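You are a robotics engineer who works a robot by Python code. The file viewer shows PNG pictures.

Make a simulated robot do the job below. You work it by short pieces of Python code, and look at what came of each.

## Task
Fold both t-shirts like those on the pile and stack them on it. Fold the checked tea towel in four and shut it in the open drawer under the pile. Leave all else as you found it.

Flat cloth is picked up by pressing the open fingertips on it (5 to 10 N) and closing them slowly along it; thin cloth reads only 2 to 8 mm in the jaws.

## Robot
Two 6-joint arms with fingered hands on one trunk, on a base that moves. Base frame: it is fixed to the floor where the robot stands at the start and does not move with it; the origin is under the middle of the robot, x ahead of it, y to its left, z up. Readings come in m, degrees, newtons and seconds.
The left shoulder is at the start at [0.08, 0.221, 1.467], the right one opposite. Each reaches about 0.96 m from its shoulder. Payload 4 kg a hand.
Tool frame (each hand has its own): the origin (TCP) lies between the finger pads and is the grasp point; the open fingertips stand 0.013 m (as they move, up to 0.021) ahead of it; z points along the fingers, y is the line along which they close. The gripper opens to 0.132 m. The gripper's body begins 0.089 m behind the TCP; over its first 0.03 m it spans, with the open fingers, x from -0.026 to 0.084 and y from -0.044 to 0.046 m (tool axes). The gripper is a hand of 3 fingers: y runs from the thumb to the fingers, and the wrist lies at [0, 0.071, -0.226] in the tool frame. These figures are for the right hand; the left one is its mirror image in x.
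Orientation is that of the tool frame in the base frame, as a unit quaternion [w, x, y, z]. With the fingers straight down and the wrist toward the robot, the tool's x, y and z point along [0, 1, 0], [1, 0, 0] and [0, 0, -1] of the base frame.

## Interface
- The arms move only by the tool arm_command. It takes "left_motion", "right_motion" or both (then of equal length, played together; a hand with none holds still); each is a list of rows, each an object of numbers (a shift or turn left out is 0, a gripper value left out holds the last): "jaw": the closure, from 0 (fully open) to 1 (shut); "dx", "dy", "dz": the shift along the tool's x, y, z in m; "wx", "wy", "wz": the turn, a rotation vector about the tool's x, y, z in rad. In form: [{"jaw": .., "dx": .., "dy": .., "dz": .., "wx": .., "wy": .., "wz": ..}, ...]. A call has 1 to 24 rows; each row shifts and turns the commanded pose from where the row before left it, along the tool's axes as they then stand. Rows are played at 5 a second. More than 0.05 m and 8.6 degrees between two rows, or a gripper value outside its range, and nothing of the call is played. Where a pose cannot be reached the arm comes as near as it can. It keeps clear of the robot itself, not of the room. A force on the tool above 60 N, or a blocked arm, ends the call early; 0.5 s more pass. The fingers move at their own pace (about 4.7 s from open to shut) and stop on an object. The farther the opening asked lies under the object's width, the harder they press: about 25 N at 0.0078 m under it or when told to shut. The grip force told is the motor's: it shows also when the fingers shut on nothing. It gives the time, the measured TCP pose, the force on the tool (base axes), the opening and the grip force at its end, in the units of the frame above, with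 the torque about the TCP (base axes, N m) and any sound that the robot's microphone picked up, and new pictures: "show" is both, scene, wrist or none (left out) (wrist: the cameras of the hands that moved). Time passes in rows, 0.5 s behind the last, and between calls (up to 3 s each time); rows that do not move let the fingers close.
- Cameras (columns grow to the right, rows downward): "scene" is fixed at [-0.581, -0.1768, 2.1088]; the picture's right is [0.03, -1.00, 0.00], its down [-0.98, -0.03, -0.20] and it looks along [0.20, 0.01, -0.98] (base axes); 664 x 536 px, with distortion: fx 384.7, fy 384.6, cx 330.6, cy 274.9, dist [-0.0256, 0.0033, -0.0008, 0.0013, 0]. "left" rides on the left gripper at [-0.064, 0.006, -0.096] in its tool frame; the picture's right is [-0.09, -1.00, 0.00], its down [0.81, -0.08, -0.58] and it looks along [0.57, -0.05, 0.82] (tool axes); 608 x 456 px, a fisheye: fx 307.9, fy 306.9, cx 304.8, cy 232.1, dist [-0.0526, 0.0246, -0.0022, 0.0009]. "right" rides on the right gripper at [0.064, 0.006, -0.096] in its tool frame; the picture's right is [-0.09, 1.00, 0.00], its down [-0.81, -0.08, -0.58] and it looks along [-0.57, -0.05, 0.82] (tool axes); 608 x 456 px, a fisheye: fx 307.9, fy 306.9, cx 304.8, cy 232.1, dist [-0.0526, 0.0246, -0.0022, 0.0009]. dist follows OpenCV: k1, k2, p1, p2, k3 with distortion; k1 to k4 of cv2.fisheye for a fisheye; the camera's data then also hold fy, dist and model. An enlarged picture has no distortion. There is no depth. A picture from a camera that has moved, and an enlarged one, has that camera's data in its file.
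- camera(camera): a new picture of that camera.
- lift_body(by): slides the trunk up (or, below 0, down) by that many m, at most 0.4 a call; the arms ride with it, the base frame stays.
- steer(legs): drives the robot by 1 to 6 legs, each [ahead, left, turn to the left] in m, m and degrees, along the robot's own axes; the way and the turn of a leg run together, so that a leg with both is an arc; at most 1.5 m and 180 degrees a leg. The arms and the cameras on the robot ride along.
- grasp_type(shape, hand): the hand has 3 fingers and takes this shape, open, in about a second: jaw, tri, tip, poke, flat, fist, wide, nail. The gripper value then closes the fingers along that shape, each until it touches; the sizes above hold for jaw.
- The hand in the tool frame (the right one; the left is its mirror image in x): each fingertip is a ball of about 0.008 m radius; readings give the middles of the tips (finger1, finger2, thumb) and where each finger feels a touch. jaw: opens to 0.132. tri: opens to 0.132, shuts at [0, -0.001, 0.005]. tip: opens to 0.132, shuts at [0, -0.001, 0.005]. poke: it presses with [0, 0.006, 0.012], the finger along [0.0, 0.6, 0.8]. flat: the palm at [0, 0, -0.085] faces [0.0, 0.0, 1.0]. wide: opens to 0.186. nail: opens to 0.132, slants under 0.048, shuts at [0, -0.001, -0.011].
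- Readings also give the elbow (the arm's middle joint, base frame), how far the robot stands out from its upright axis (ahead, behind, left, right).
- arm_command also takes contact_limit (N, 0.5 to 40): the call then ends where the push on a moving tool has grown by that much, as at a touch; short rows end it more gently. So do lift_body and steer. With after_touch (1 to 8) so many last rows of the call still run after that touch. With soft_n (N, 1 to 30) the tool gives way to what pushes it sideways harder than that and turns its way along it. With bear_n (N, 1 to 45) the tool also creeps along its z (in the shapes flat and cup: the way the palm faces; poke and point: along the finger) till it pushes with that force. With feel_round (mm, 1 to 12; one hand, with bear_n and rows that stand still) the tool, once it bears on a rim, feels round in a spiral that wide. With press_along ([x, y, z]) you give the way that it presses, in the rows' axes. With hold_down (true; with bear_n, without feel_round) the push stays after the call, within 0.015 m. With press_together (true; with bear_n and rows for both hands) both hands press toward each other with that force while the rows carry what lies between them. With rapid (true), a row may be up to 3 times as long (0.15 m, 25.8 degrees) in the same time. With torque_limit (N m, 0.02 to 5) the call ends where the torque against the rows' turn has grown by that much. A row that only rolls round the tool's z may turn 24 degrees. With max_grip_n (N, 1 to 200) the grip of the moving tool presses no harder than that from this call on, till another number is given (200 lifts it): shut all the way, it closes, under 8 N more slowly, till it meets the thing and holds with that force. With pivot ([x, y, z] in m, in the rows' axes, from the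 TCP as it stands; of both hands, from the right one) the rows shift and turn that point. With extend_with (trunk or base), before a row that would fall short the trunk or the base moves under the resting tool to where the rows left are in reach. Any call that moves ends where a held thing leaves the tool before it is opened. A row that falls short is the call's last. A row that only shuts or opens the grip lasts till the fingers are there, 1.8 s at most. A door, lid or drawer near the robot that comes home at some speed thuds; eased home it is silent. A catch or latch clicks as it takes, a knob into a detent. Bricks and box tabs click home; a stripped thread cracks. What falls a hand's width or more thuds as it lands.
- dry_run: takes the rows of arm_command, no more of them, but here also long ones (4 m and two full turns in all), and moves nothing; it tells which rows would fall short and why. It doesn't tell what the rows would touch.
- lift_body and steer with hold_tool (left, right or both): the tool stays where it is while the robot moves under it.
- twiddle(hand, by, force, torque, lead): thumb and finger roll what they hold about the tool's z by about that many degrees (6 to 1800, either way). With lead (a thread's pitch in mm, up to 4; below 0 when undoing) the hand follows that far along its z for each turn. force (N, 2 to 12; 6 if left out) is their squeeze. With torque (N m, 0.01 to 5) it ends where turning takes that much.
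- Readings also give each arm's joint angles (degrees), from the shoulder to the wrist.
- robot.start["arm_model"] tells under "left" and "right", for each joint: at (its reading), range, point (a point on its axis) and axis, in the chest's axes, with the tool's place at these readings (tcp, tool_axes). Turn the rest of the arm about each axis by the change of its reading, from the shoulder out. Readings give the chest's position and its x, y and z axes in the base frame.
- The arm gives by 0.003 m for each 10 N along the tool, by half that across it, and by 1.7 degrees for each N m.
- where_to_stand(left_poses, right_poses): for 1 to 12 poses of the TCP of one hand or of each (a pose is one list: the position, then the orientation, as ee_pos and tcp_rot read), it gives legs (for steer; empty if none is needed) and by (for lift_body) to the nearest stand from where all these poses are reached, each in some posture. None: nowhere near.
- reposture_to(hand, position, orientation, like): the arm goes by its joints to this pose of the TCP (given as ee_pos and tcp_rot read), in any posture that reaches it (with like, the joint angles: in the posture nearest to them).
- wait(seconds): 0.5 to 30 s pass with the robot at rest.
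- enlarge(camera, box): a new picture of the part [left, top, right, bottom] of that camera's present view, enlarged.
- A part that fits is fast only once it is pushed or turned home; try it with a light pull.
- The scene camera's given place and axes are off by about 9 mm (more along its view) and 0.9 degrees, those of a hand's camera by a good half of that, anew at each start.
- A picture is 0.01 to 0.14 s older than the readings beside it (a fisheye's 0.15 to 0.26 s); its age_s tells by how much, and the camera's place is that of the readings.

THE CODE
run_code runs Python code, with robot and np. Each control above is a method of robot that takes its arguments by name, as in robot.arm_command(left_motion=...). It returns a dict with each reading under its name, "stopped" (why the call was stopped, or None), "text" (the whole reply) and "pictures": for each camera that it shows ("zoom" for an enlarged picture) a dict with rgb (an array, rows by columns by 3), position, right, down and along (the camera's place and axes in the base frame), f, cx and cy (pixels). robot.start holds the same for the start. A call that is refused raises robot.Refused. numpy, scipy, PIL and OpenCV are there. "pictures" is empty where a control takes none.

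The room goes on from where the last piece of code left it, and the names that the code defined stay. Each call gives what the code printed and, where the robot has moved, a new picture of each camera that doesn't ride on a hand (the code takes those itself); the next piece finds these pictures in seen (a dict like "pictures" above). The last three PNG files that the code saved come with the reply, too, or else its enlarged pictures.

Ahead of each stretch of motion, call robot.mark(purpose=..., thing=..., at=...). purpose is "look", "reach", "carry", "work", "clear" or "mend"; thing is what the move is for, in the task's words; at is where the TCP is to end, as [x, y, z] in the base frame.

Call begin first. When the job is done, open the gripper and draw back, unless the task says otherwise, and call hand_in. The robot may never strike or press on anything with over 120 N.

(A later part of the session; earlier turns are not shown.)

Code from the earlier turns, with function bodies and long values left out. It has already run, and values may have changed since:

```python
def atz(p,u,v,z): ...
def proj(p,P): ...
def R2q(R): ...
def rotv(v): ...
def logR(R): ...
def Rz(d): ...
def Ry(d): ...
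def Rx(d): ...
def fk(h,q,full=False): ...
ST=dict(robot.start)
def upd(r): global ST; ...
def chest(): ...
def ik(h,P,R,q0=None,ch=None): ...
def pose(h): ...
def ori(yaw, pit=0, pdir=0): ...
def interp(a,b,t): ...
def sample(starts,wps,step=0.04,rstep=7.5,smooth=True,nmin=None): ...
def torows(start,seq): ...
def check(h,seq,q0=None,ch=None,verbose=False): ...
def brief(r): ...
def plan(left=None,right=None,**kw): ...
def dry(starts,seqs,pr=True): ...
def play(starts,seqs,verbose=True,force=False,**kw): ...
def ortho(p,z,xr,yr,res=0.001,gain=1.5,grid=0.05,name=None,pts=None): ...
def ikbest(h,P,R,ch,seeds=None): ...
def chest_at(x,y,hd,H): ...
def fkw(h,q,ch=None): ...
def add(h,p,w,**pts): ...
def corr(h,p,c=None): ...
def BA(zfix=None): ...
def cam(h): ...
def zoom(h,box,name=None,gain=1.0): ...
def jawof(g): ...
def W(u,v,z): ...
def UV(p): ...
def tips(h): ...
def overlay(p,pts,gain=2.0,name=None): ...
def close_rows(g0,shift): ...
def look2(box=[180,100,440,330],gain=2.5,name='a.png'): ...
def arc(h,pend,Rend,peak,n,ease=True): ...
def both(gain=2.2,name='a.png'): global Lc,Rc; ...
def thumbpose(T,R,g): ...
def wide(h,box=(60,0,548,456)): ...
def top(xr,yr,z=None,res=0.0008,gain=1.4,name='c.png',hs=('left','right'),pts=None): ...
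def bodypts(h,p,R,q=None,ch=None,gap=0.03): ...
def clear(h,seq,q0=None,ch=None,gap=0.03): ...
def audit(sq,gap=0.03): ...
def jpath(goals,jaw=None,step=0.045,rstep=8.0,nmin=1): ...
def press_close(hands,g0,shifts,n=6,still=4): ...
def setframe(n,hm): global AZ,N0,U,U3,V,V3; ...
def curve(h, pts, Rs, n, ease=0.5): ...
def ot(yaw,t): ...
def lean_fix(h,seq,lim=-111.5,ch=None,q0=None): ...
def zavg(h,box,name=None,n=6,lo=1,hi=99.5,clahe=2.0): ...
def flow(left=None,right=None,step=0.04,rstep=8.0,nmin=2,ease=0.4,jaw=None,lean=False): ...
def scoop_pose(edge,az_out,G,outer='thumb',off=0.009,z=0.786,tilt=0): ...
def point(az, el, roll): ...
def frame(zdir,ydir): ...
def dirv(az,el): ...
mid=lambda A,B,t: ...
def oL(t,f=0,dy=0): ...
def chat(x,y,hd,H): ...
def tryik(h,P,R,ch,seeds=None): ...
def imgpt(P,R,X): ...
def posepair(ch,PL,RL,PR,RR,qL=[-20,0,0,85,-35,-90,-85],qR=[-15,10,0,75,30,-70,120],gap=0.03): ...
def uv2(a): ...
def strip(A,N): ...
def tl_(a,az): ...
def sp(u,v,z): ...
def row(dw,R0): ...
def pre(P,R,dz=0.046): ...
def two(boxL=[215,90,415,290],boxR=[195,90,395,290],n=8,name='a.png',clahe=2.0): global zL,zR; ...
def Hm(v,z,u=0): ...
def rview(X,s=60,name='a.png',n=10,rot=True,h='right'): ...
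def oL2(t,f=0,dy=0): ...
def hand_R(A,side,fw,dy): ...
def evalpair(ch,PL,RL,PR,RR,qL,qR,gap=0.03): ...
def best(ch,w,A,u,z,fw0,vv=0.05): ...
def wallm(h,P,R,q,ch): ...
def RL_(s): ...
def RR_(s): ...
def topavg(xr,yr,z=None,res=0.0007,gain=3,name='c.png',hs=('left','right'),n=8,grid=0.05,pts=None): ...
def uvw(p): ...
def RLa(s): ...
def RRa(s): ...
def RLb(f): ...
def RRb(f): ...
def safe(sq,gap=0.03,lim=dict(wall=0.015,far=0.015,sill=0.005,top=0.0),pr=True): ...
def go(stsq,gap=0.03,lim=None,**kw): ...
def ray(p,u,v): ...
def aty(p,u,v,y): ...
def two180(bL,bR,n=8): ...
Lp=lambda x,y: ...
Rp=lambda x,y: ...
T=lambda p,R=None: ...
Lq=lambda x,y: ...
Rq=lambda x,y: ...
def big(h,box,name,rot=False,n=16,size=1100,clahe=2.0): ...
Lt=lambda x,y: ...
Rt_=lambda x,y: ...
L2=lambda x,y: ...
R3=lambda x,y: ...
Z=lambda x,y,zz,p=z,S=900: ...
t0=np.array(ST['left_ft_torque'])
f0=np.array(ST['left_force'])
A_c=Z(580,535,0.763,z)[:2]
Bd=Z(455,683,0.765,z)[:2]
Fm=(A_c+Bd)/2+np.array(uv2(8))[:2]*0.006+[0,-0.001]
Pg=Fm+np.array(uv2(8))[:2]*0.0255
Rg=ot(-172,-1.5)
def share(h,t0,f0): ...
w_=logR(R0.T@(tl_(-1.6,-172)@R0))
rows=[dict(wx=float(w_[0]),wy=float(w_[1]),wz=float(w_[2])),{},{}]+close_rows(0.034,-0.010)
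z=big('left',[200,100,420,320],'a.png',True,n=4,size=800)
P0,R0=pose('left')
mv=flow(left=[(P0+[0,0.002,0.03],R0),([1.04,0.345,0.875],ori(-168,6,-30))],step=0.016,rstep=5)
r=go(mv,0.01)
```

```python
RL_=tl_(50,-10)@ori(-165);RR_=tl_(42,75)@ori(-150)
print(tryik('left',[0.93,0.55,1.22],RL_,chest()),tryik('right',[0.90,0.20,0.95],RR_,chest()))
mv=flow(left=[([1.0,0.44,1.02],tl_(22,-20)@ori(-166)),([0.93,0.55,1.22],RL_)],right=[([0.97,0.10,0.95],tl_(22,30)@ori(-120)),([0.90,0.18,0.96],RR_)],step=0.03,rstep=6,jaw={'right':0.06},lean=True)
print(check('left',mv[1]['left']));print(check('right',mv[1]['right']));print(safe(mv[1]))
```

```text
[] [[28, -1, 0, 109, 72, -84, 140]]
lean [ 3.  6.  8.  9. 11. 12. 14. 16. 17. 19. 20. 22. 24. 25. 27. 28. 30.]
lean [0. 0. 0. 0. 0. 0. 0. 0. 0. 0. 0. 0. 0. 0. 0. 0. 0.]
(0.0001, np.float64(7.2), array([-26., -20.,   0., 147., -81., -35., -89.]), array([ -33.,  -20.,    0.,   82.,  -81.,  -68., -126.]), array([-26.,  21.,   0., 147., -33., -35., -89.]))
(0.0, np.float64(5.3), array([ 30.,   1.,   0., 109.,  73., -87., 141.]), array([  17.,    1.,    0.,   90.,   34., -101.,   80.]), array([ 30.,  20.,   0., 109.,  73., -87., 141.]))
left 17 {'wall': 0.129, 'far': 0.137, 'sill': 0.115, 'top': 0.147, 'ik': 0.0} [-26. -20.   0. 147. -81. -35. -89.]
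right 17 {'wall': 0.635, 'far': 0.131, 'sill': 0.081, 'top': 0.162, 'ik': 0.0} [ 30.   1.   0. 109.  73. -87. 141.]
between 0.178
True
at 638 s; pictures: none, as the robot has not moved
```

```python
for bx in (0.32,0.28):
  c_=chat(bx,0.46,-4.1,1.388)
  for ln in (40,55,70,85):
    print(bx,ln,ik('left',[0.93,0.55,1.22],tl_(ln,-10)@ori(-165),[-26,0,0,120,-60,-60,-110],c_)[0].round(),round(ik('left',[0.93,0.55,1.22],tl_(ln,-10)@ori(-165),[-26,0,0,120,-60,-60,-110],c_)[1],3))
  for x in (0.68,0.75,0.9,1.02):
    o=[]
    for h,y,yaw,q0 in (('left',0.70,-150,[-10,0,0,100,-30,-80,-140]),('right',0.24,-150,[10,0,0,100,30,-80,140])):
        for ln in (0,15,30):
            q,e=ik(h,[x,y,0.775],tl_(ln,0)@ori(yaw),q0,c_)
            if e<1e-3: o.append((h,ln,q.round().astype(int).tolist()));break
        else: o.append((h,None))
    print('  ',x,o)
```

```text
0.32 40 [ -17.   21.    0.  135.  -26.  -81. -153.] 0.0
0.32 55 [ -17.   10.    0.  138.  -32.  -60. -144.] 0.0
0.32 70 [ -18.    0.    0.  136.  -48.  -38. -124.] 0.0
0.32 85 [-18.  -5.   0. 130. -90. -26. -78.] 0.0
   0.68 [('left', 0, [1, -27, 0, 117, -24, -58, -140]), ('right', 0, [3, -22, 0, 114, 26, -61, 136])]
   0.75 [('left', 0, [2, -16, 0, 110, -23, -60, -142]), ('right', 0, [1, -11, 0, 105, 25, -62, 139])]
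   0.9 [('left', 0, [3, 7, 0, 86, -23, -60, -143]), ('right', 0, [0, 12, 0, 80, 25, -59, 140])]
   1.02 [('left', 0, [3, 28, 0, 56, -25, -51, -139]), ('right', 0, [-1, 36, 0, 43, 29, -47, 133])]
0.28 40 [ -14.   25.    0.  128.  -25.  -78. -153.] 0.0
0.28 55 [ -15.   14.    0.  132.  -30.  -57. -143.] 0.0
0.28 70 [ -15.    6.    0.  130.  -45.  -36. -124.] 0.0
0.28 85 [-15.   0.   0. 124. -89. -24. -77.] 0.0
   0.68 [('left', 0, [2, -21, 0, 113, -24, -59, -142]), ('right', 0, [2, -16, 0, 109, 25, -62, 138])]
   0.75 [('left', 0, [2, -10, 0, 104, -23, -61, -143]), ('right', 0, [1, -5, 0, 100, 25, -62, 140])]
   0.9 [('left', 0, [3, 13, 0, 78, -23, -58, -142]), ('right', 0, [-1, 19, 0, 70, 25, -56, 139])]
   1.02 [('left', 0, [3, 38, 0, 38, -28, -44, -134]), ('right', 15, [-1, 33, 0, 42, 42, -33, 117])]
at 638 s; pictures: none, as the robot has not moved
```

```python
RL_=tl_(55,-10)@ori(-165);RR_=tl_(42,75)@ori(-150)
mv=flow(left=[([1.03,0.43,1.02],tl_(25,-20)@ori(-166)),([1.02,0.53,1.21],RL_)],right=[([1.0,0.09,0.95],tl_(22,30)@ori(-120)),([0.97,0.13,0.98],RR_)],step=0.028,rstep=6,jaw={'right':0.06},lean=True)
print(check('left',mv[1]['left']));print(check('right',mv[1]['right']))
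r=go(mv,0.03)
if not r['stopped']:
    r=upd(robot.steer(legs=[[-0.105,0,0]]));brief(r);print(r['robot x, y, heading'])
both(1.8)
```

```text
lean [0. 0. 0. 0. 0. 0. 0. 0. 0. 0. 0. 0. 0. 0. 0. 0. 0. 0.]
lean [0. 0. 0. 0. 0. 0. 0. 0. 0. 0. 0. 0. 0. 0. 0. 0. 0. 0.]
(0.0, np.float64(5.0), array([ -21.,    7.,    0.,  139.,  -36.,  -60., -141.]), array([ -33.,    7.,    0.,   79.,  -36.,  -72., -141.]), array([ -21.,   24.,    0.,  139.,  -32.,  -60., -127.]))
(0.0, np.float64(5.3), array([ 31.,  15.,   0.,  95.,  73., -87., 141.]), array([  17.,   15.,    0.,   89.,   33., -100.,   79.]), array([ 31.,  20.,   0.,  97.,  73., -87., 141.]))
left 18 {'wall': 0.2, 'far': 0.132, 'sill': 0.093, 'top': 0.149, 'ik': 0.0} [ -21.    7.    0.  139.  -36.  -60. -141.]
right 18 {'wall': 0.659, 'far': 0.128, 'sill': 0.078, 'top': 0.16, 'ik': 0.0} [ 31.  15.   0.  95.  73. -87. 141.]
between 0.173
t=643.0 stopped=None
 left p=[1.0188, 0.5314, 1.2093] F=[-2.7, -0.1, -0.7] gap=0.0065 gf=25.0 q=[-20.6, 7.0, 0.0, 140.0, -35.7, -59.7, -141.0]
 right p=[0.9702, 0.1303, 0.9796] F=[0.6, -3.0, 1.1] gap=0.0601 gf=0.1 q=[30.6, 14.4, 0.0, 95.5, 72.8, -87.2, 140.6]
t=645.1 stopped=None
 left p=[0.9162, 0.5393, 1.2086] F=[-2.2, 0.4, -0.6] gap=0.0065 gf=24.8 q=[-20.4, 7.0, 0.0, 140.0, -35.6, -59.7, -141.1]
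 right p=[0.8673, 0.1368, 0.9786] F=[0.4, -2.7, 0.9] gap=0.0601 gf=0.1 q=[30.7, 14.4, 0.0, 95.4, 72.8, -87.2, 140.5]
[0.318, 0.4606, -3.7]
at 645 s; pictures: scene, a.png
```

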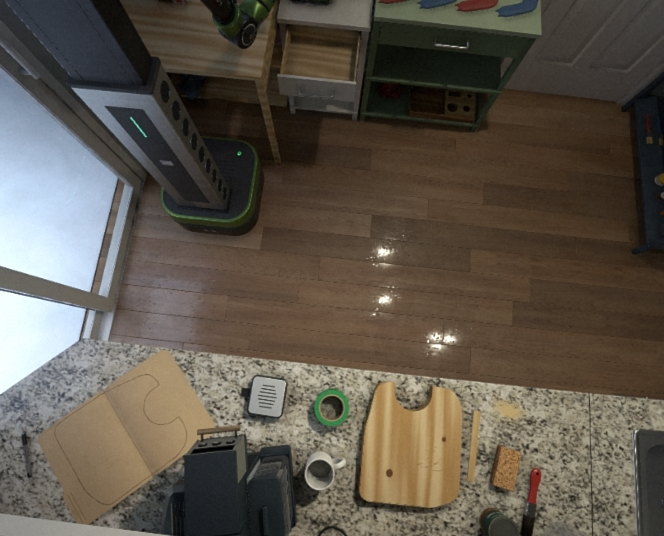

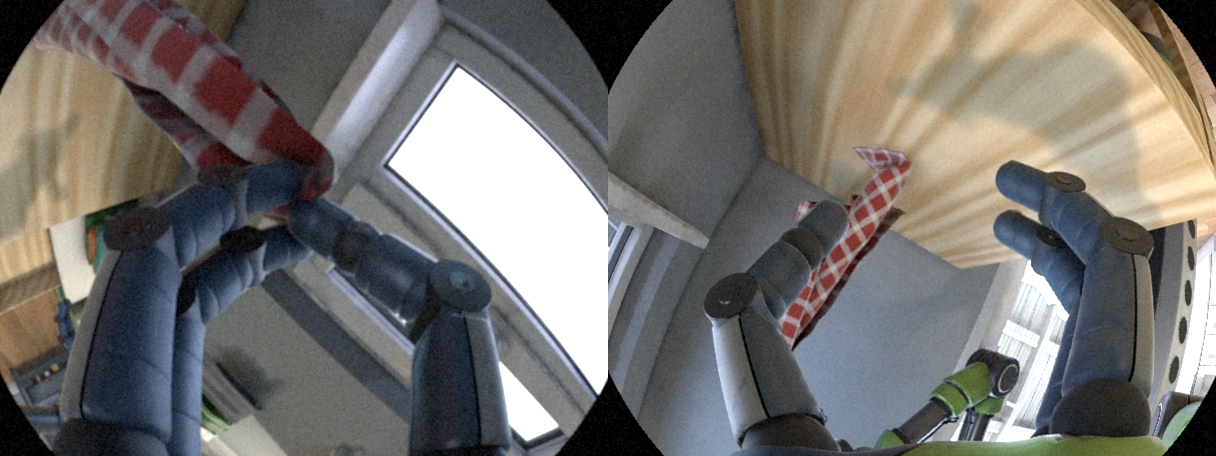

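```python
t1=big('right',[140,130,360,350],'a.png',True,n=12)
t2=big('left',[20,0,320,300],'b.png',True,n=8,size=900)
```

```text
at 648 s; pictures: a.png, b.png
```

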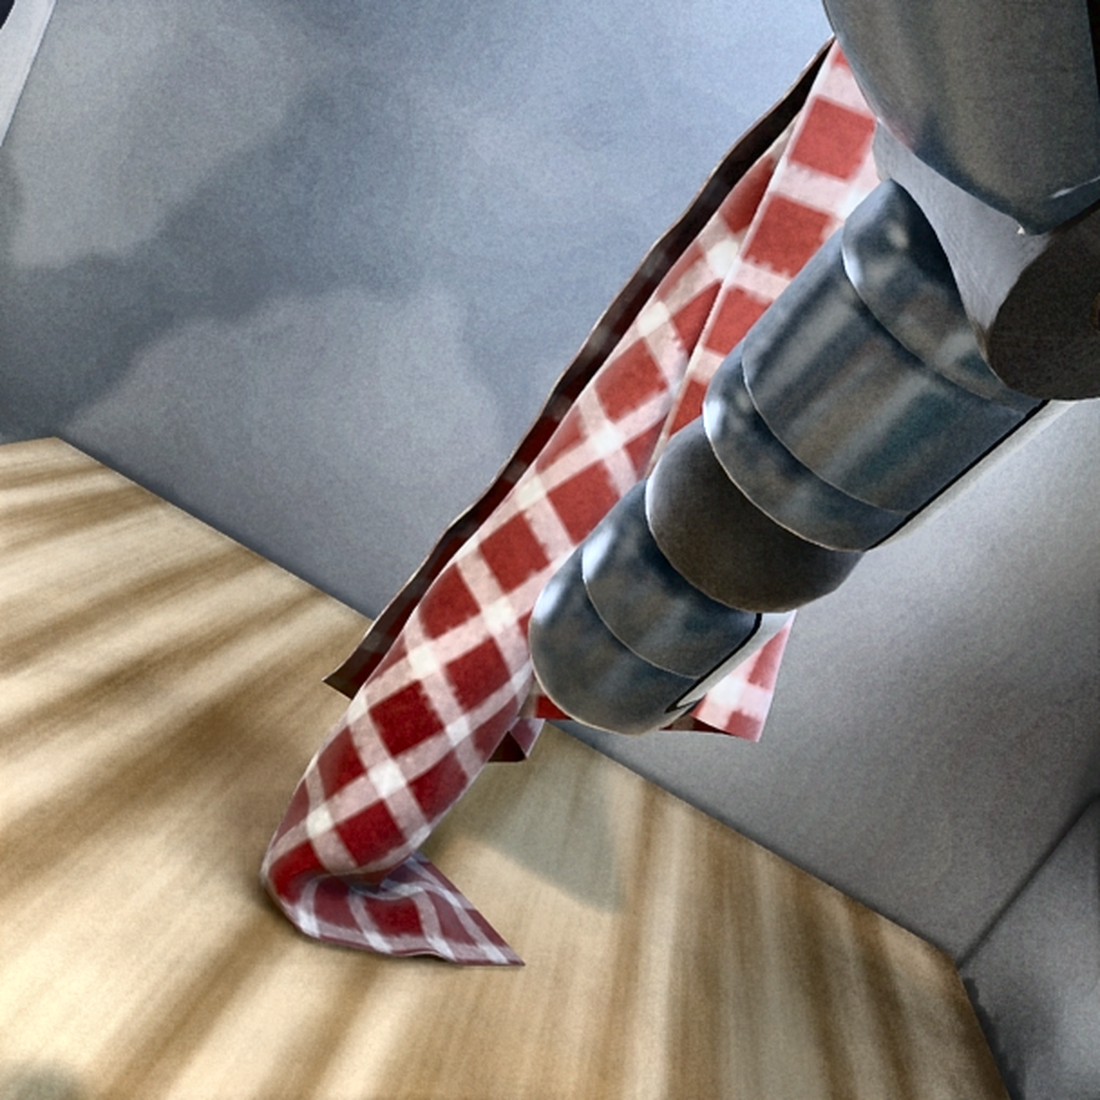

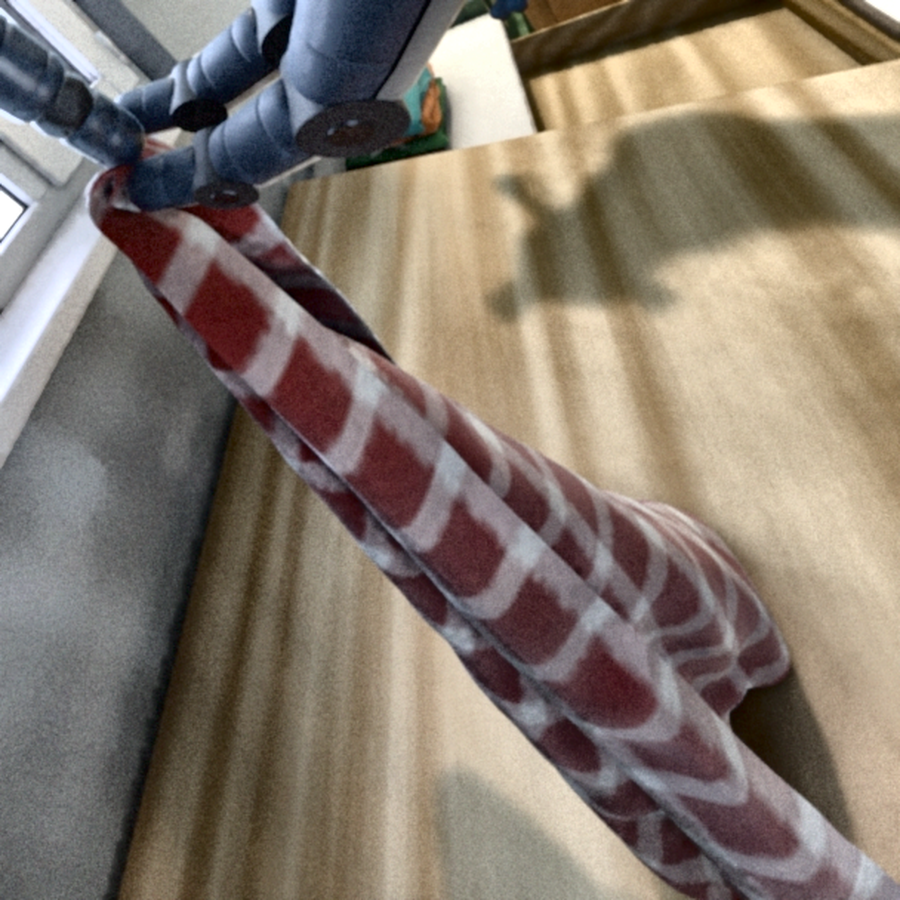

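```python
U=lambda p,x,y,S=1100:(p,607-x*608/S,607-y*608/S)
for n_,uv in dict(c1=(323,682),c2=(758,740),c2b=(793,612),m=(537,715),m2=(525,760),edgeTop=(833,45),edgeLow=(655,460)).items():
    print(n_,[aty(*U(t1,*uv),y).round(3).tolist() for y in (0.48,0.54,0.60)])
print('E',atz(*U(t1,525,963),0.763),'foot',atz(*U(t1,275,905),0.763),atz(*U(t1,415,853),0.775))
print(t1['position'],t2['position'])
for n_,uv in dict(foot=(785,675),c2=(258,205),sideb=(385,352)).items():
    print(n_,[atz(*U(t2,*uv,900),z_).round(3).tolist() for z_ in (0.77,0.85,0.92)])
```

```text
c1 [[0.857, 0.48, 0.852], [0.854, 0.54, 0.83], [0.851, 0.6, 0.807]]
c2 [[1.001, 0.48, 0.913], [1.016, 0.54, 0.899], [1.032, 0.6, 0.884]]
c2b [[0.987, 0.48, 0.958], [1.0, 0.54, 0.949], [1.014, 0.6, 0.941]]
m [[0.931, 0.48, 0.882], [0.938, 0.54, 0.863], [0.945, 0.6, 0.845]]
m2 [[0.936, 0.48, 0.864], [0.943, 0.54, 0.844], [0.951, 0.6, 0.823]]
edgeTop [[0.903, 0.48, 1.118], [0.906, 0.54, 1.13], [0.909, 0.6, 1.143]]
edgeLow [[0.921, 0.48, 0.982], [0.926, 0.54, 0.976], [0.932, 0.6, 0.971]]
E [0.988  0.5393 0.763 ] foot [0.8824 0.4736 0.763 ] [0.9254 0.5543 0.775 ]
[0.8807 0.0236 1.0222] [0.8292 0.6076 1.2365]
foot [[0.871, 0.531, 0.77], [0.864, 0.544, 0.85], [0.857, 0.556, 0.92]]
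c2 [[1.27, 0.131, 0.77], [1.194, 0.212, 0.85], [1.128, 0.284, 0.92]]
sideb [[1.048, 0.393, 0.77], [1.011, 0.429, 0.85], [0.978, 0.462, 0.92]]
at 648 s; pictures: none, as the robot has not moved
```

```python
t2=big('left',[10,0,190,180],'b.png',True,n=12,size=1000)
t3=big('right',[230,160,330,260],'a.png',True,n=16,size=1000,clahe=3.0)
c=np.array(t1['position']);d=ray(*U(t1,323,682))
for y in (0.52,0.56,0.60,0.64):
    X=c+d*(y-c[1])/d[1];p_=proj(t2,[X])[0];print(X.round(3),((607-p_)*1000/608).round())
```

```text
[0.855 0.52  0.837] [843. 594.]
[0.853 0.56  0.822] [983. 838.]
[0.851 0.6   0.807] [1182. 1181.]
[0.849 0.64  0.792] [1481. 1700.]
at 648 s; pictures: b.png, a.png
```

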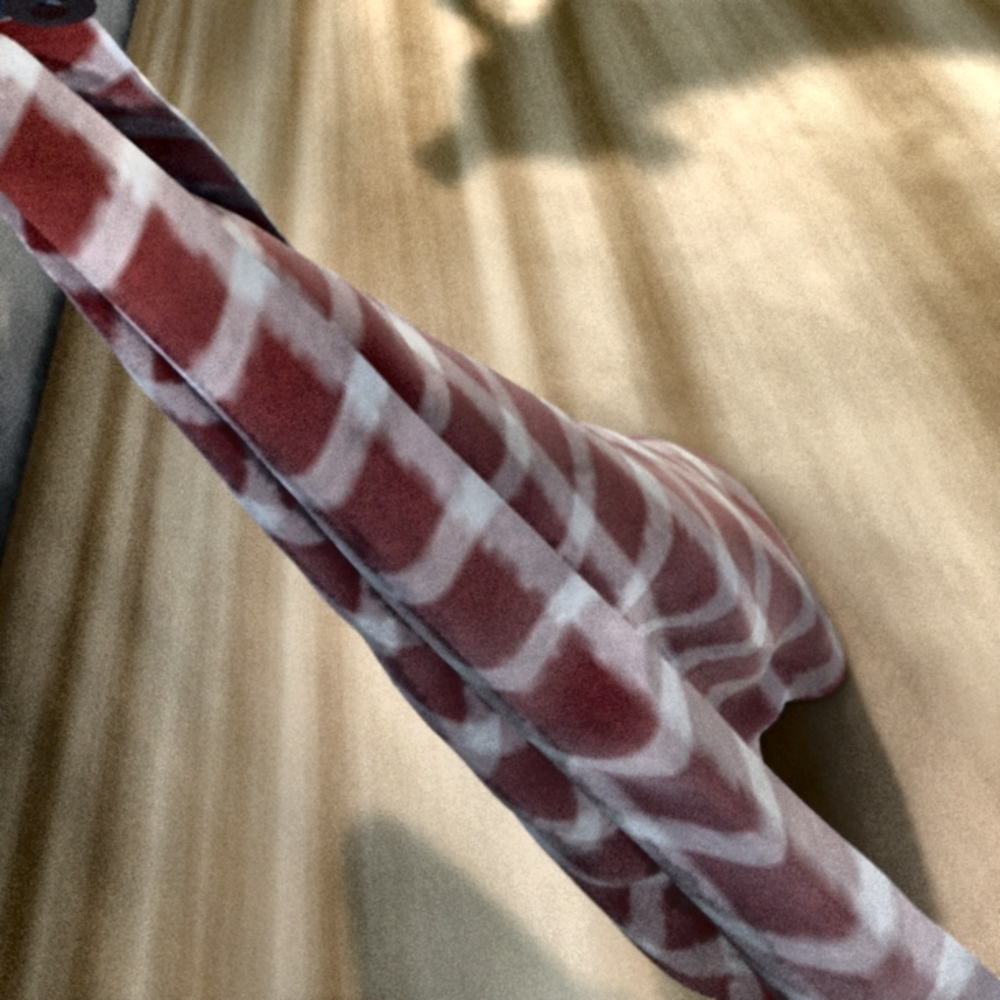

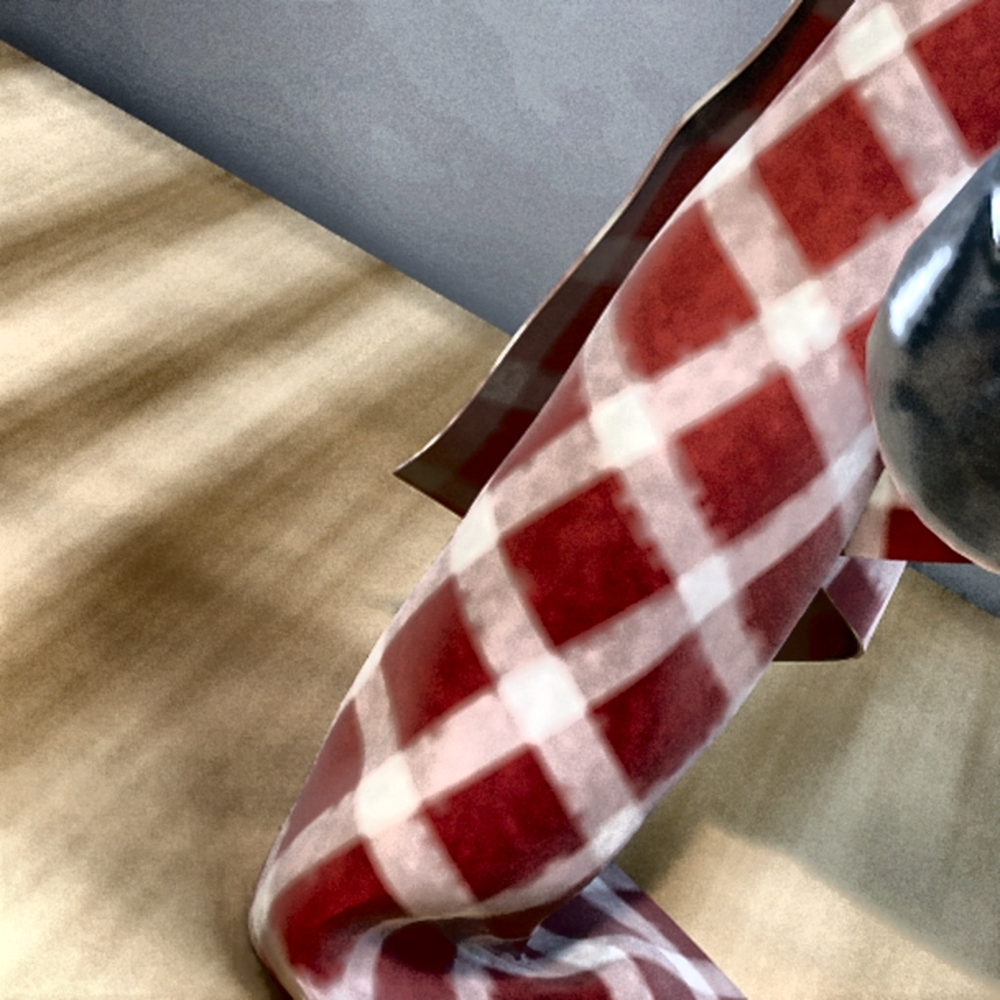

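```python
c0=chest();c_=(c0[0]+[0,0,0.085],c0[1])
for yaw in (-120,-90,-60,-30,0):
    for ln in (55,65,75):
        q,e=ik('left',[0.93,0.56,1.33],tl_(ln,-10)@ori(yaw),[-20,7,0,140,-35,-60,yaw+25],c_)
        print(yaw,ln,q.round(),round(e,3))
def Rside(az,pit,yaw=None):
    return tl_(90-pit,az)@ori(az-90 if yaw is None else yaw)
for az in (60,75,90):
    for P in ([0.82,0.32,0.95],[0.86,0.49,0.92]):
        print(az,P,tryik('right',P,Rside(az,15),c_))
print('table work')
for x in (0.70,0.80,1.0,1.05):
    o=[]
    for h,y,yaw in (('left',0.70,-20),('right',0.26,0)):
        for ln in range(0,70,5):
            q,e=ik(h,[x,y,0.78],tl_(ln,0)@ori(yaw),[0,10,0,90,0,-100,0],c_)
            if e<1e-3 and q[5]>-112: o.append((h,ln,q.round().astype(int).tolist()));break
        else: o.append((h,None))
    print('  ',x,o)
```

```text
-120 55 [ -21.   22.    0.  136.  -51.  -91. -109.] 0.0
-120 65 [-22.  14.   0. 138. -54. -80. -98.] 0.0
-120 75 [-22.   8.   0. 138. -59. -69. -85.] 0.0
-90 55 [ -21.   28.    0.  132.  -55. -112.  -89.] 0.0
-90 65 [ -22.   21.    0.  136.  -53. -102.  -79.] 0.0
-90 75 [-23.  14.   0. 138. -54. -92. -68.] 0.0
-60 55 [ -19.   24.    0.  133.  -45. -115.  -59.] 0.047
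-60 65 [ -19.   23.    0.  136.  -43. -115.  -54.] 0.019
-60 75 [ -20.   19.    0.  138.  -42. -111.  -48.] 0.0
-30 55 [ -14.   18.    0.  135.  -21. -115.  -23.] 0.082
-30 65 [ -14.   18.    0.  137.  -21. -115.  -21.] 0.051
-30 75 [ -14.   18.    0.  139.  -20. -115.  -19.] 0.02
0 55 [  -8.   17.    0.  136.    8. -115.   15.] 0.086
0 65 [  -8.   17.    0.  138.    7. -115.   13.] 0.054
0 75 [  -8.   17.    0.  139.    6. -115.   12.] 0.023
60 [0.82, 0.32, 0.95] []
60 [0.86, 0.49, 0.92] [[-8, 11, 0, 62, 77, -93, -8]]
75 [0.82, 0.32, 0.95] []
75 [0.86, 0.49, 0.92] [[-7, 24, 0, 44, 70, -106, -18]]
90 [0.82, 0.32, 0.95] []
90 [0.86, 0.49, 0.92] []
table work
   0.7 [('left', 10, [4, -9, 0, 92, -14, -110, -21]), ('right', 15, [-9, -7, 0, 90, 2, -108, 5])]
   0.8 [('left', 10, [4, 6, 0, 75, -14, -109, -20]), ('right', 10, [-7, 12, 0, 67, 2, -109, 4])]
   1.0 [('left', 25, [4, 38, 0, 26, -13, -77, -13]), ('right', 35, [-7, 38, 0, 25, 0, -67, 3])]
   1.05 [('left', 40, [4, 41, 0, 17, -15, -56, -7]), ('right', None)]
at 648 s; pictures: none, as the robot has not moved
```

```python
RL_=tl_(75,-10)@ori(-112);RR_=Rside(40,22)
mv=flow(left=[([0.945,0.545,1.335],RL_)],right=[([0.80,0.24,0.99],tl_(55,60)@ori(-100)),([0.775,0.385,0.985],RR_)],step=0.028,rstep=6,jaw={'right':0.05},lean=True)
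print(check('left',mv[1]['left']));print(check('right',mv[1]['right']));print(safe(mv[1]),dry(*mv))
print(tryik('right',[0.87,0.55,0.94],Rside(40,10),chest()))
for x in (0.70,0.80,1.0,1.05):
    o=[]
    for h,y,yaw in (('left',0.70,-20),('right',0.26,0)):
        for ln in range(0,70,5):
            q,e=ik(h,[x,y,0.78],tl_(ln,0)@ori(yaw),[0,10,0,90,0,-100,0],c0)
            if e<1e-3 and q[5]>-112: o.append((h,ln,q.round().astype(int).tolist()));break
        else: o.append((h,None))
    print('  ',x,o)
```

```text
lean [0. 0. 0. 0. 0. 0. 0. 0. 0. 0. 0. 0. 0. 0. 0. 0. 0. 0. 0. 0. 0. 0. 0. 0. 0.]
lean [0. 0. 0. 0. 0. 0. 0. 0. 0. 0. 0. 0. 0. 0. 0. 0. 0. 0. 0. 0. 0. 0. 0. 0. 0.]
(0.0, np.float64(2.3), array([-24.,  26.,   0., 137., -57., -84., -94.]), array([ -24.,    7.,    0.,  137.,  -57.,  -84., -140.]), array([-20.,  26.,   0., 140., -36., -60., -94.]))
(0.0, np.float64(5.3), array([  4., -15.,   0., 121.,  74., -94.,  29.]), array([   4.,  -15.,    0.,   96.,   74., -104.,   29.]), array([ 31.,  14.,   0., 121.,  97., -88., 138.]))
left 25 {'wall': 0.2, 'far': 0.278, 'sill': 0.531, 'top': 0.184, 'ik': 0.0} [-24.  26.   0. 137. -57. -84. -94.]
right 25 {'wall': 0.484, 'far': 0.297, 'sill': 0.247, 'top': 0.183, 'ik': 0.0} [  4. -15.   0. 121.  74. -94.  29.]
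between 0.138
True True
[[-22, 0, 0, 91, 81, -62, 11], [-22, 0, 0, 91, -99, 62, -169]]
   0.7 [('left', 25, [4, -20, 0, 115, -13, -107, -20]), ('right', 25, [-9, -15, 0, 111, 1, -111, 6])]
   0.8 [('left', 25, [4, -5, 0, 102, -14, -109, -21]), ('right', 25, [-8, 0, 0, 96, 1, -112, 4])]
   1.0 [('left', 10, [4, 46, 0, 26, -13, -100, -18]), ('right', 20, [-7, 43, 0, 33, 1, -96, 3])]
   1.05 [('left', 25, [4, 41, 0, 35, -13, -90, -16]), ('right', 30, [-6, 49, 0, 19, 0, -78, 2])]
at 648 s; pictures: scene
```

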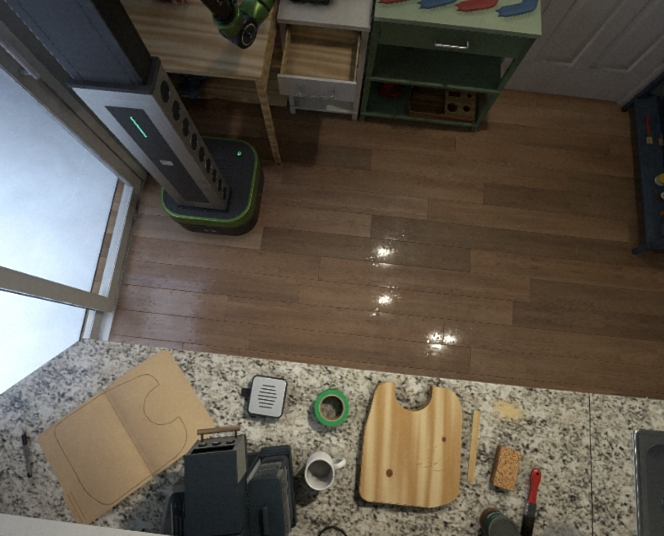

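```python
RR_=Rside(42,8)
robot.mark(purpose='reach',thing='second corner of the tea towel',at=[0.87,0.55,0.94])
mv=flow(left=[([0.945,0.545,1.335],RL_)],right=[([0.80,0.24,0.98],tl_(60,60)@ori(-100)),([0.775,0.395,0.96],RR_)],step=0.028,rstep=6,jaw={'right':0.05},lean=True)
r=go(mv,0.05)
both(1.8,'b.png')
t1=big('right',[150,140,450,440],'a.png',True,n=8)
```

```text
lean [0. 0. 0. 0. 0. 0. 0. 0. 0. 0. 0. 0. 0. 0. 0. 0. 0. 0. 0. 0. 0. 0. 0. 0. 0. 0.]
lean [0. 0. 0. 0. 0. 0. 0. 0. 0. 0. 0. 0. 0. 0. 0. 0. 0. 0. 0. 0. 0. 0. 0. 0. 0. 0.]
left 26 {'wall': 0.2, 'far': 0.278, 'sill': 0.531, 'top': 0.184, 'ik': 0.0} [-24.  26.   0. 137. -57. -84. -94.]
right 26 {'wall': 0.475, 'far': 0.297, 'sill': 0.247, 'top': 0.172, 'ik': 0.0} [  4. -16.   0. 108.  84. -91.   7.]
between 0.141
t=655.2 stopped=None
 left p=[0.9436, 0.5461, 1.3354] F=[-2.9, 0.3, -0.7] gap=0.0065 gf=25.0 q=[-23.9, 25.4, 0.0, 136.9, -57.1, -84.2, -93.7]
 right p=[0.7744, 0.3958, 0.9605] F=[0.7, -7.9, 0.4] gap=0.0487 gf=0.1 q=[4.2, -16.6, 0.0, 108.9, 83.8, -90.5, 7.4]
at 656 s; pictures: scene, b.png, a.png
```

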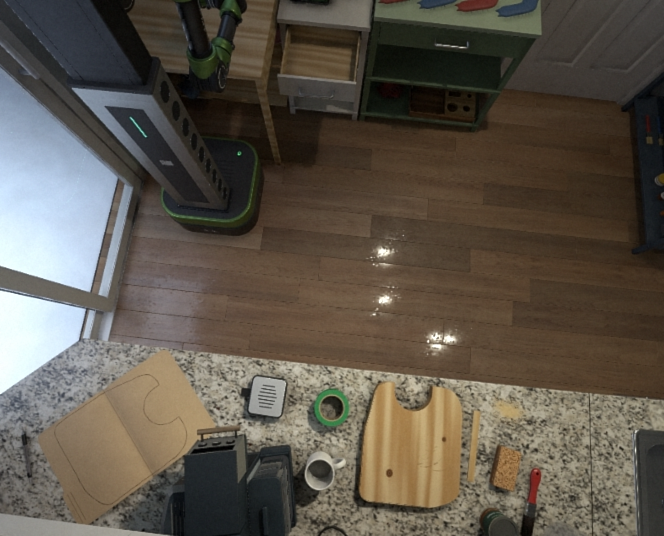

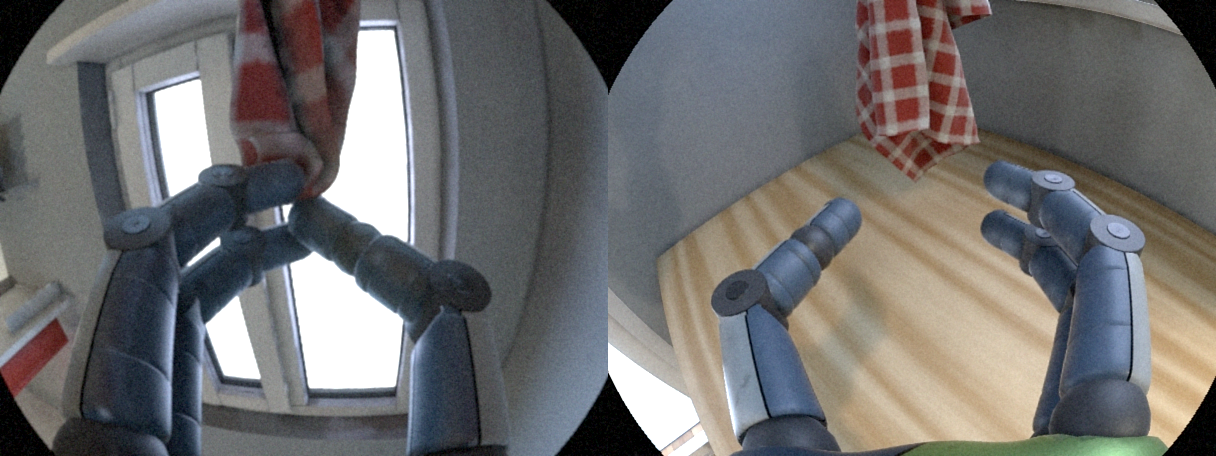

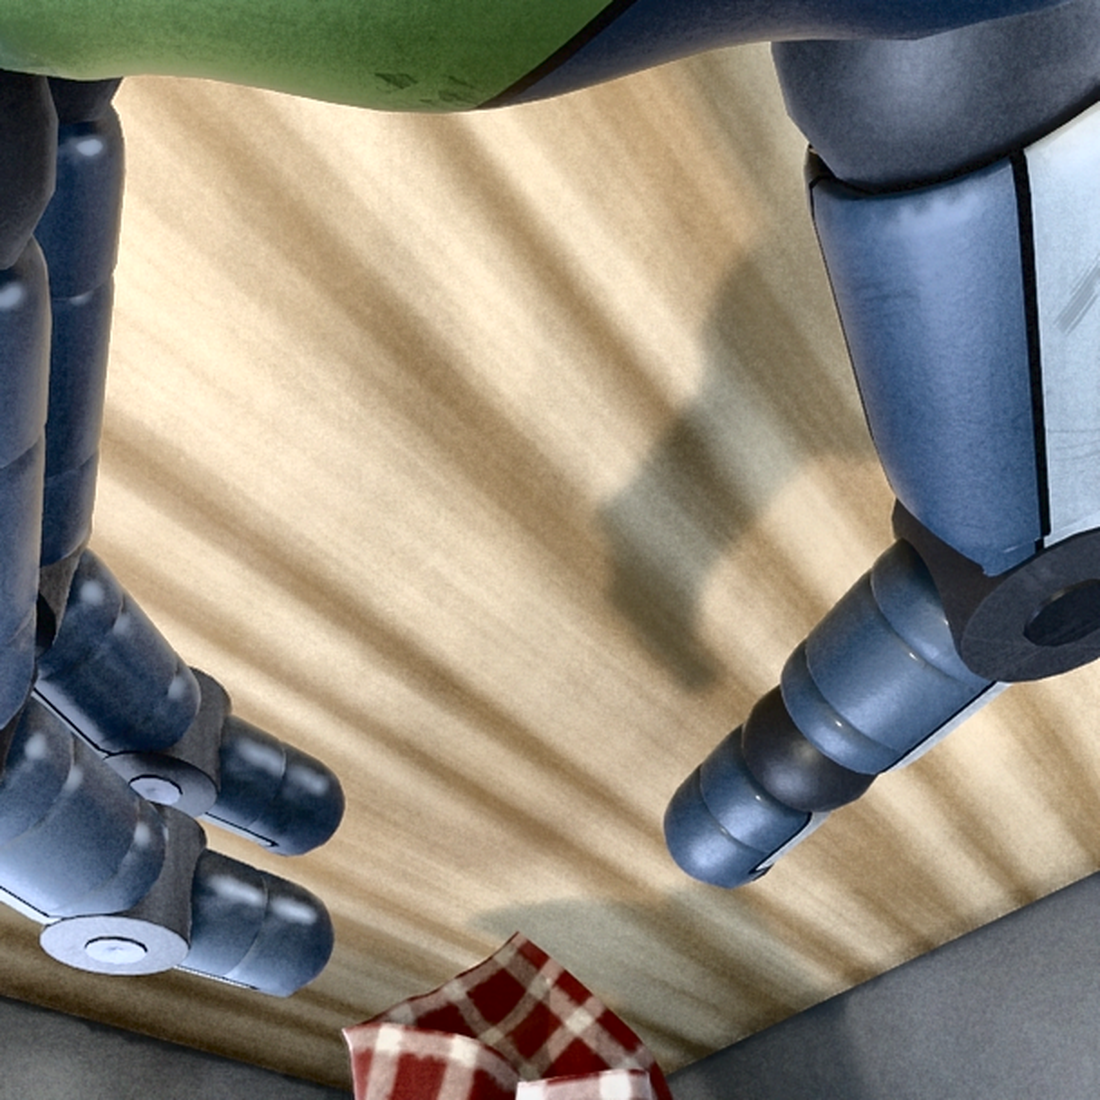

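```python
t1=big('right',[215,0,415,200],'a.png',False,n=12)
print(t1['position'],ST['right_force'],ST['right_ft_torque'])
t2=big('left',[180,0,400,220],'b.png',True,n=8,size=800)
```

```text
[0.7086 0.3312 1.0412] [0.7, -7.9, 0.4] [0.16, 0.08, 0.83]
at 656 s; pictures: a.png, b.png
```

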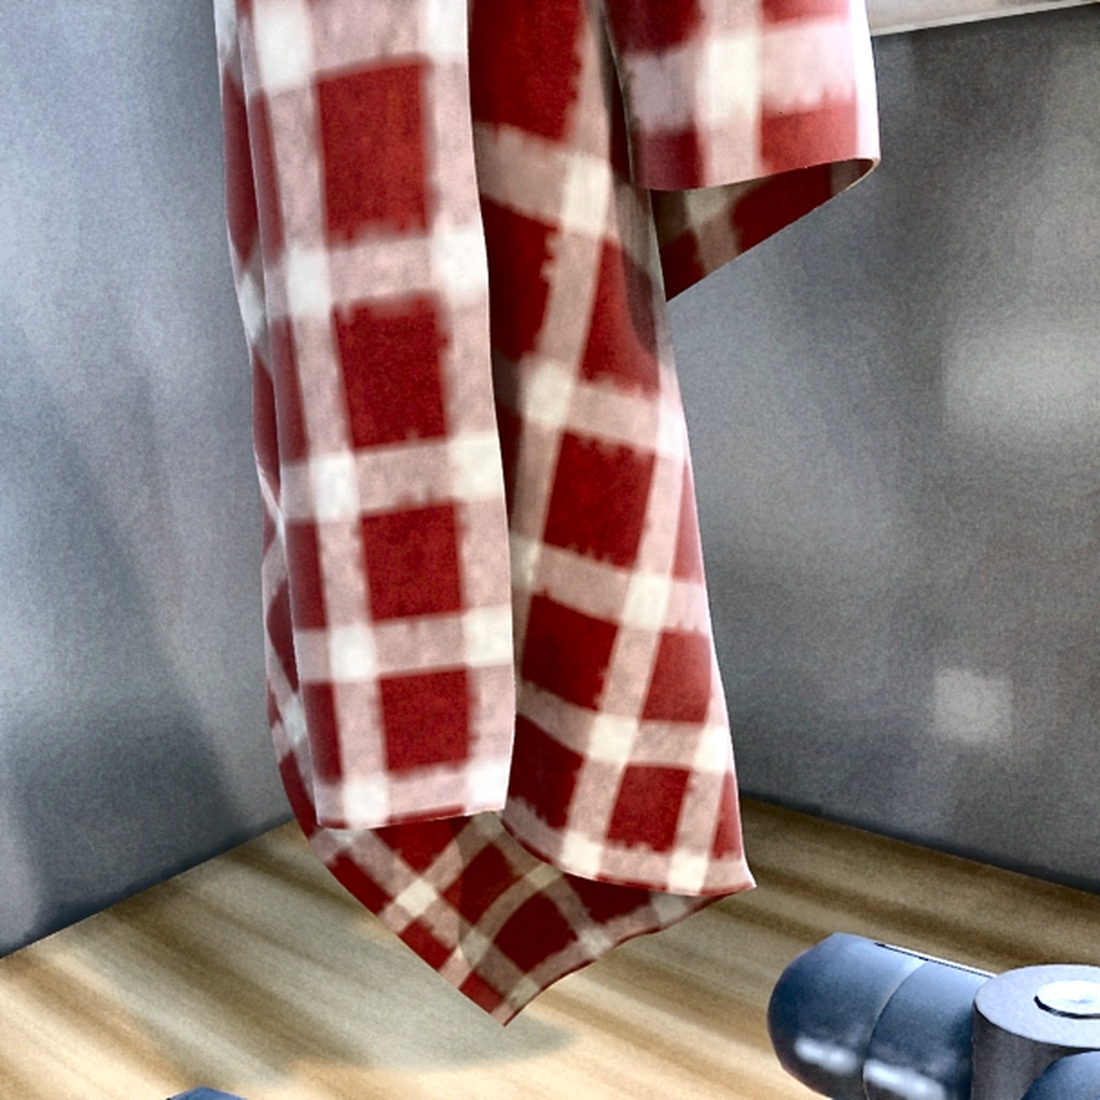

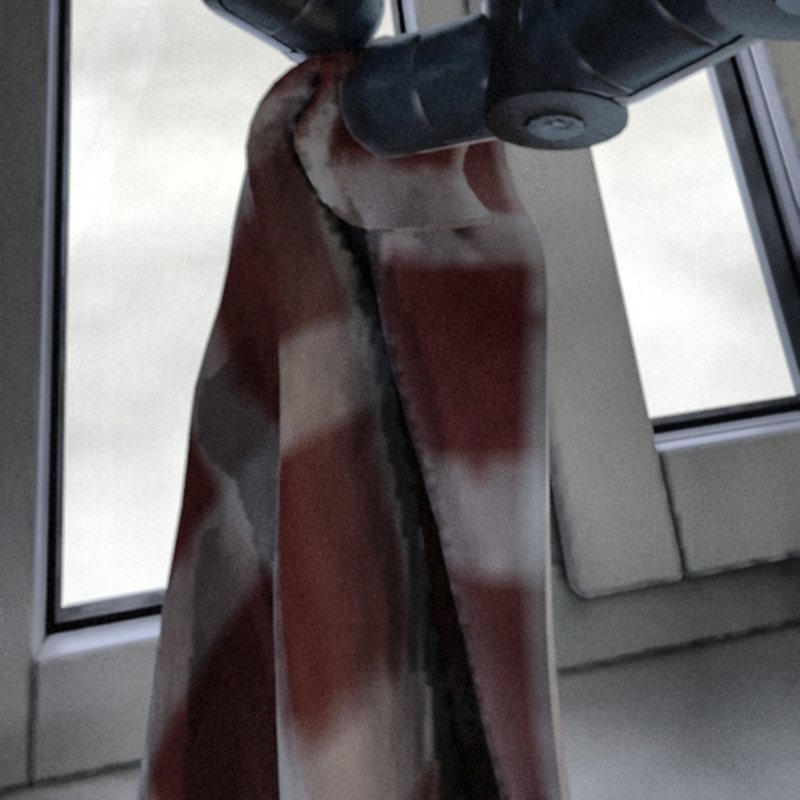

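```python
V=lambda p,x,y,S=1100:(p,x*608/S,y*608/S)
c=np.array(t1['position']);top_=np.array([0.944,0.546,1.325])
def online(p,uv,A_,B_):
    d=ray(*V(p,*uv));o=np.array(p['position']);e=(B_-A_)/np.linalg.norm(B_-A_)
    M=np.stack([d,-e],1);s=np.linalg.lstsq(M,A_-o,rcond=None)[0];return s[1],np.linalg.norm(M@s-(A_-o))
for t in (0.24,0.26,0.28,0.30):
    X=c+t*ray(*V(t1,505,808))
    ss=[online(t1,uv,top_,X) for uv in [(490,783),(490,637),(478,467),(462,265),(445,28)]]
    print(t,X.round(3),'len',round(np.linalg.norm(X-top_),3),np.diff([s for s,e in ss]).round(4),np.round([e for s,e in ss],3))
for n_,uv in dict(leftfold=(320,828),lobe2=(755,888),tip=(505,1025),c2=(878,160)).items():
    print(n_,[(c+t*ray(*V(t1,*uv))).round(3).tolist() for t in (0.27,0.32,0.37,0.42)])
```

```text
0.24 [0.871 0.479 0.944] len 0.393 [-0.0249 -0.0261 -0.0273 -0.0277] [0.002 0.    0.    0.    0.001]
0.26 [0.884 0.492 0.936] len 0.397 [-0.0271 -0.028  -0.0289 -0.0291] [0.003 0.    0.    0.001 0.001]
0.28 [0.898 0.504 0.928] len 0.402 [-0.0293 -0.03   -0.0306 -0.0305] [0.003 0.    0.    0.001 0.001]
0.3 [0.911 0.516 0.92 ] len 0.407 [-0.0316 -0.032  -0.0324 -0.0318] [0.003 0.    0.    0.001 0.001]
leftfold [[0.862, 0.526, 0.933], [0.89, 0.562, 0.913], [0.918, 0.598, 0.893], [0.947, 0.634, 0.873]]
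lobe2 [[0.916, 0.449, 0.915], [0.954, 0.471, 0.892], [0.993, 0.493, 0.868], [1.031, 0.515, 0.845]]
tip [[0.871, 0.486, 0.891], [0.902, 0.514, 0.864], [0.932, 0.543, 0.836], [0.962, 0.572, 0.808]]
c2 [[0.949, 0.454, 1.03], [0.993, 0.477, 1.028], [1.037, 0.5, 1.026], [1.082, 0.523, 1.024]]
at 656 s; pictures: none, as the robot has not moved
```

```python
for az in (65,75,85):
    for pit in (0,10,25):
        print(az,pit,[ik('right',P,Rside(az,pit),[0,0,0,90,80,-90,0])[0].round().astype(int).tolist() for P in ([0.875,0.45,0.935],[0.90,0.53,0.935])])
```

```text
65 0 [[-2, 15, 0, 65, 87, -107, -11], [-11, 20, 0, 57, 88, -97, -13]]
65 10 [[-2, 13, 0, 74, 81, -107, 1], [-12, 18, 0, 66, 82, -97, 0]]
65 25 [[-4, 14, 0, 82, 72, -109, 17], [-13, 19, 0, 75, 71, -99, 18]]
75 0 [[-2, 22, 0, 55, 83, -115, -15], [-11, 29, 0, 42, 84, -107, -20]]
75 10 [[-2, 20, 0, 64, 78, -115, -4], [-11, 26, 0, 54, 79, -107, -6]]
75 25 [[-4, 19, 0, 75, 71, -115, 11], [-13, 25, 0, 65, 70, -108, 11]]
85 0 [[-3, 24, 0, 51, 81, -115, -18], [-11, 46, 0, 12, 74, -113, -35]]
85 10 [[-4, 22, 0, 60, 76, -115, -8], [-11, 37, 0, 36, 73, -114, -16]]
85 25 [[-6, 20, 0, 71, 69, -115, 5], [-13, 33, 0, 53, 67, -115, 2]]
at 656 s; pictures: none, as the robot has not moved
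```

```python
RR_=Rside(66,6)
mv=flow(right=[([0.853,0.487,0.942],RR_)],step=0.022,rstep=5,jaw={'right':0.06})
print(check('right',mv[1]['right']))
r=go(mv,0.06)
t1b=big('right',[190,20,450,280],'a.png',False,n=10)
```

```text
(0.0, np.float64(5.8), array([  -7.,   10.,    0.,   76.,   84., -103.,   -1.]), array([  -7.,  -14.,    0.,   76.,   84., -103.,   -1.]), array([  3.,  10.,   0., 106.,  85., -92.,   7.]))
right 7 {'wall': 0.38, 'far': 0.33, 'sill': 0.296, 'top': 0.148, 'ik': 0.0} [  -7.   10.    0.   76.   84. -103.   -1.]
between 0.14
t=658.0 stopped=None
 left p=[0.9442, 0.5459, 1.3355] F=[-2.7, 0.6, -1.0] gap=0.0065 gf=25.2 q=[-24.0, 25.5, 0.0, 137.0, -57.2, -84.3, -93.8]
 right p=[0.8532, 0.4868, 0.9425] F=[2.9, -7.4, 1.7] gap=0.0595 gf=0.0 q=[-6.5, 9.9, 0.0, 76.7, 84.4, -103.4, -1.1]
at 658 s; pictures: scene, a.png
```

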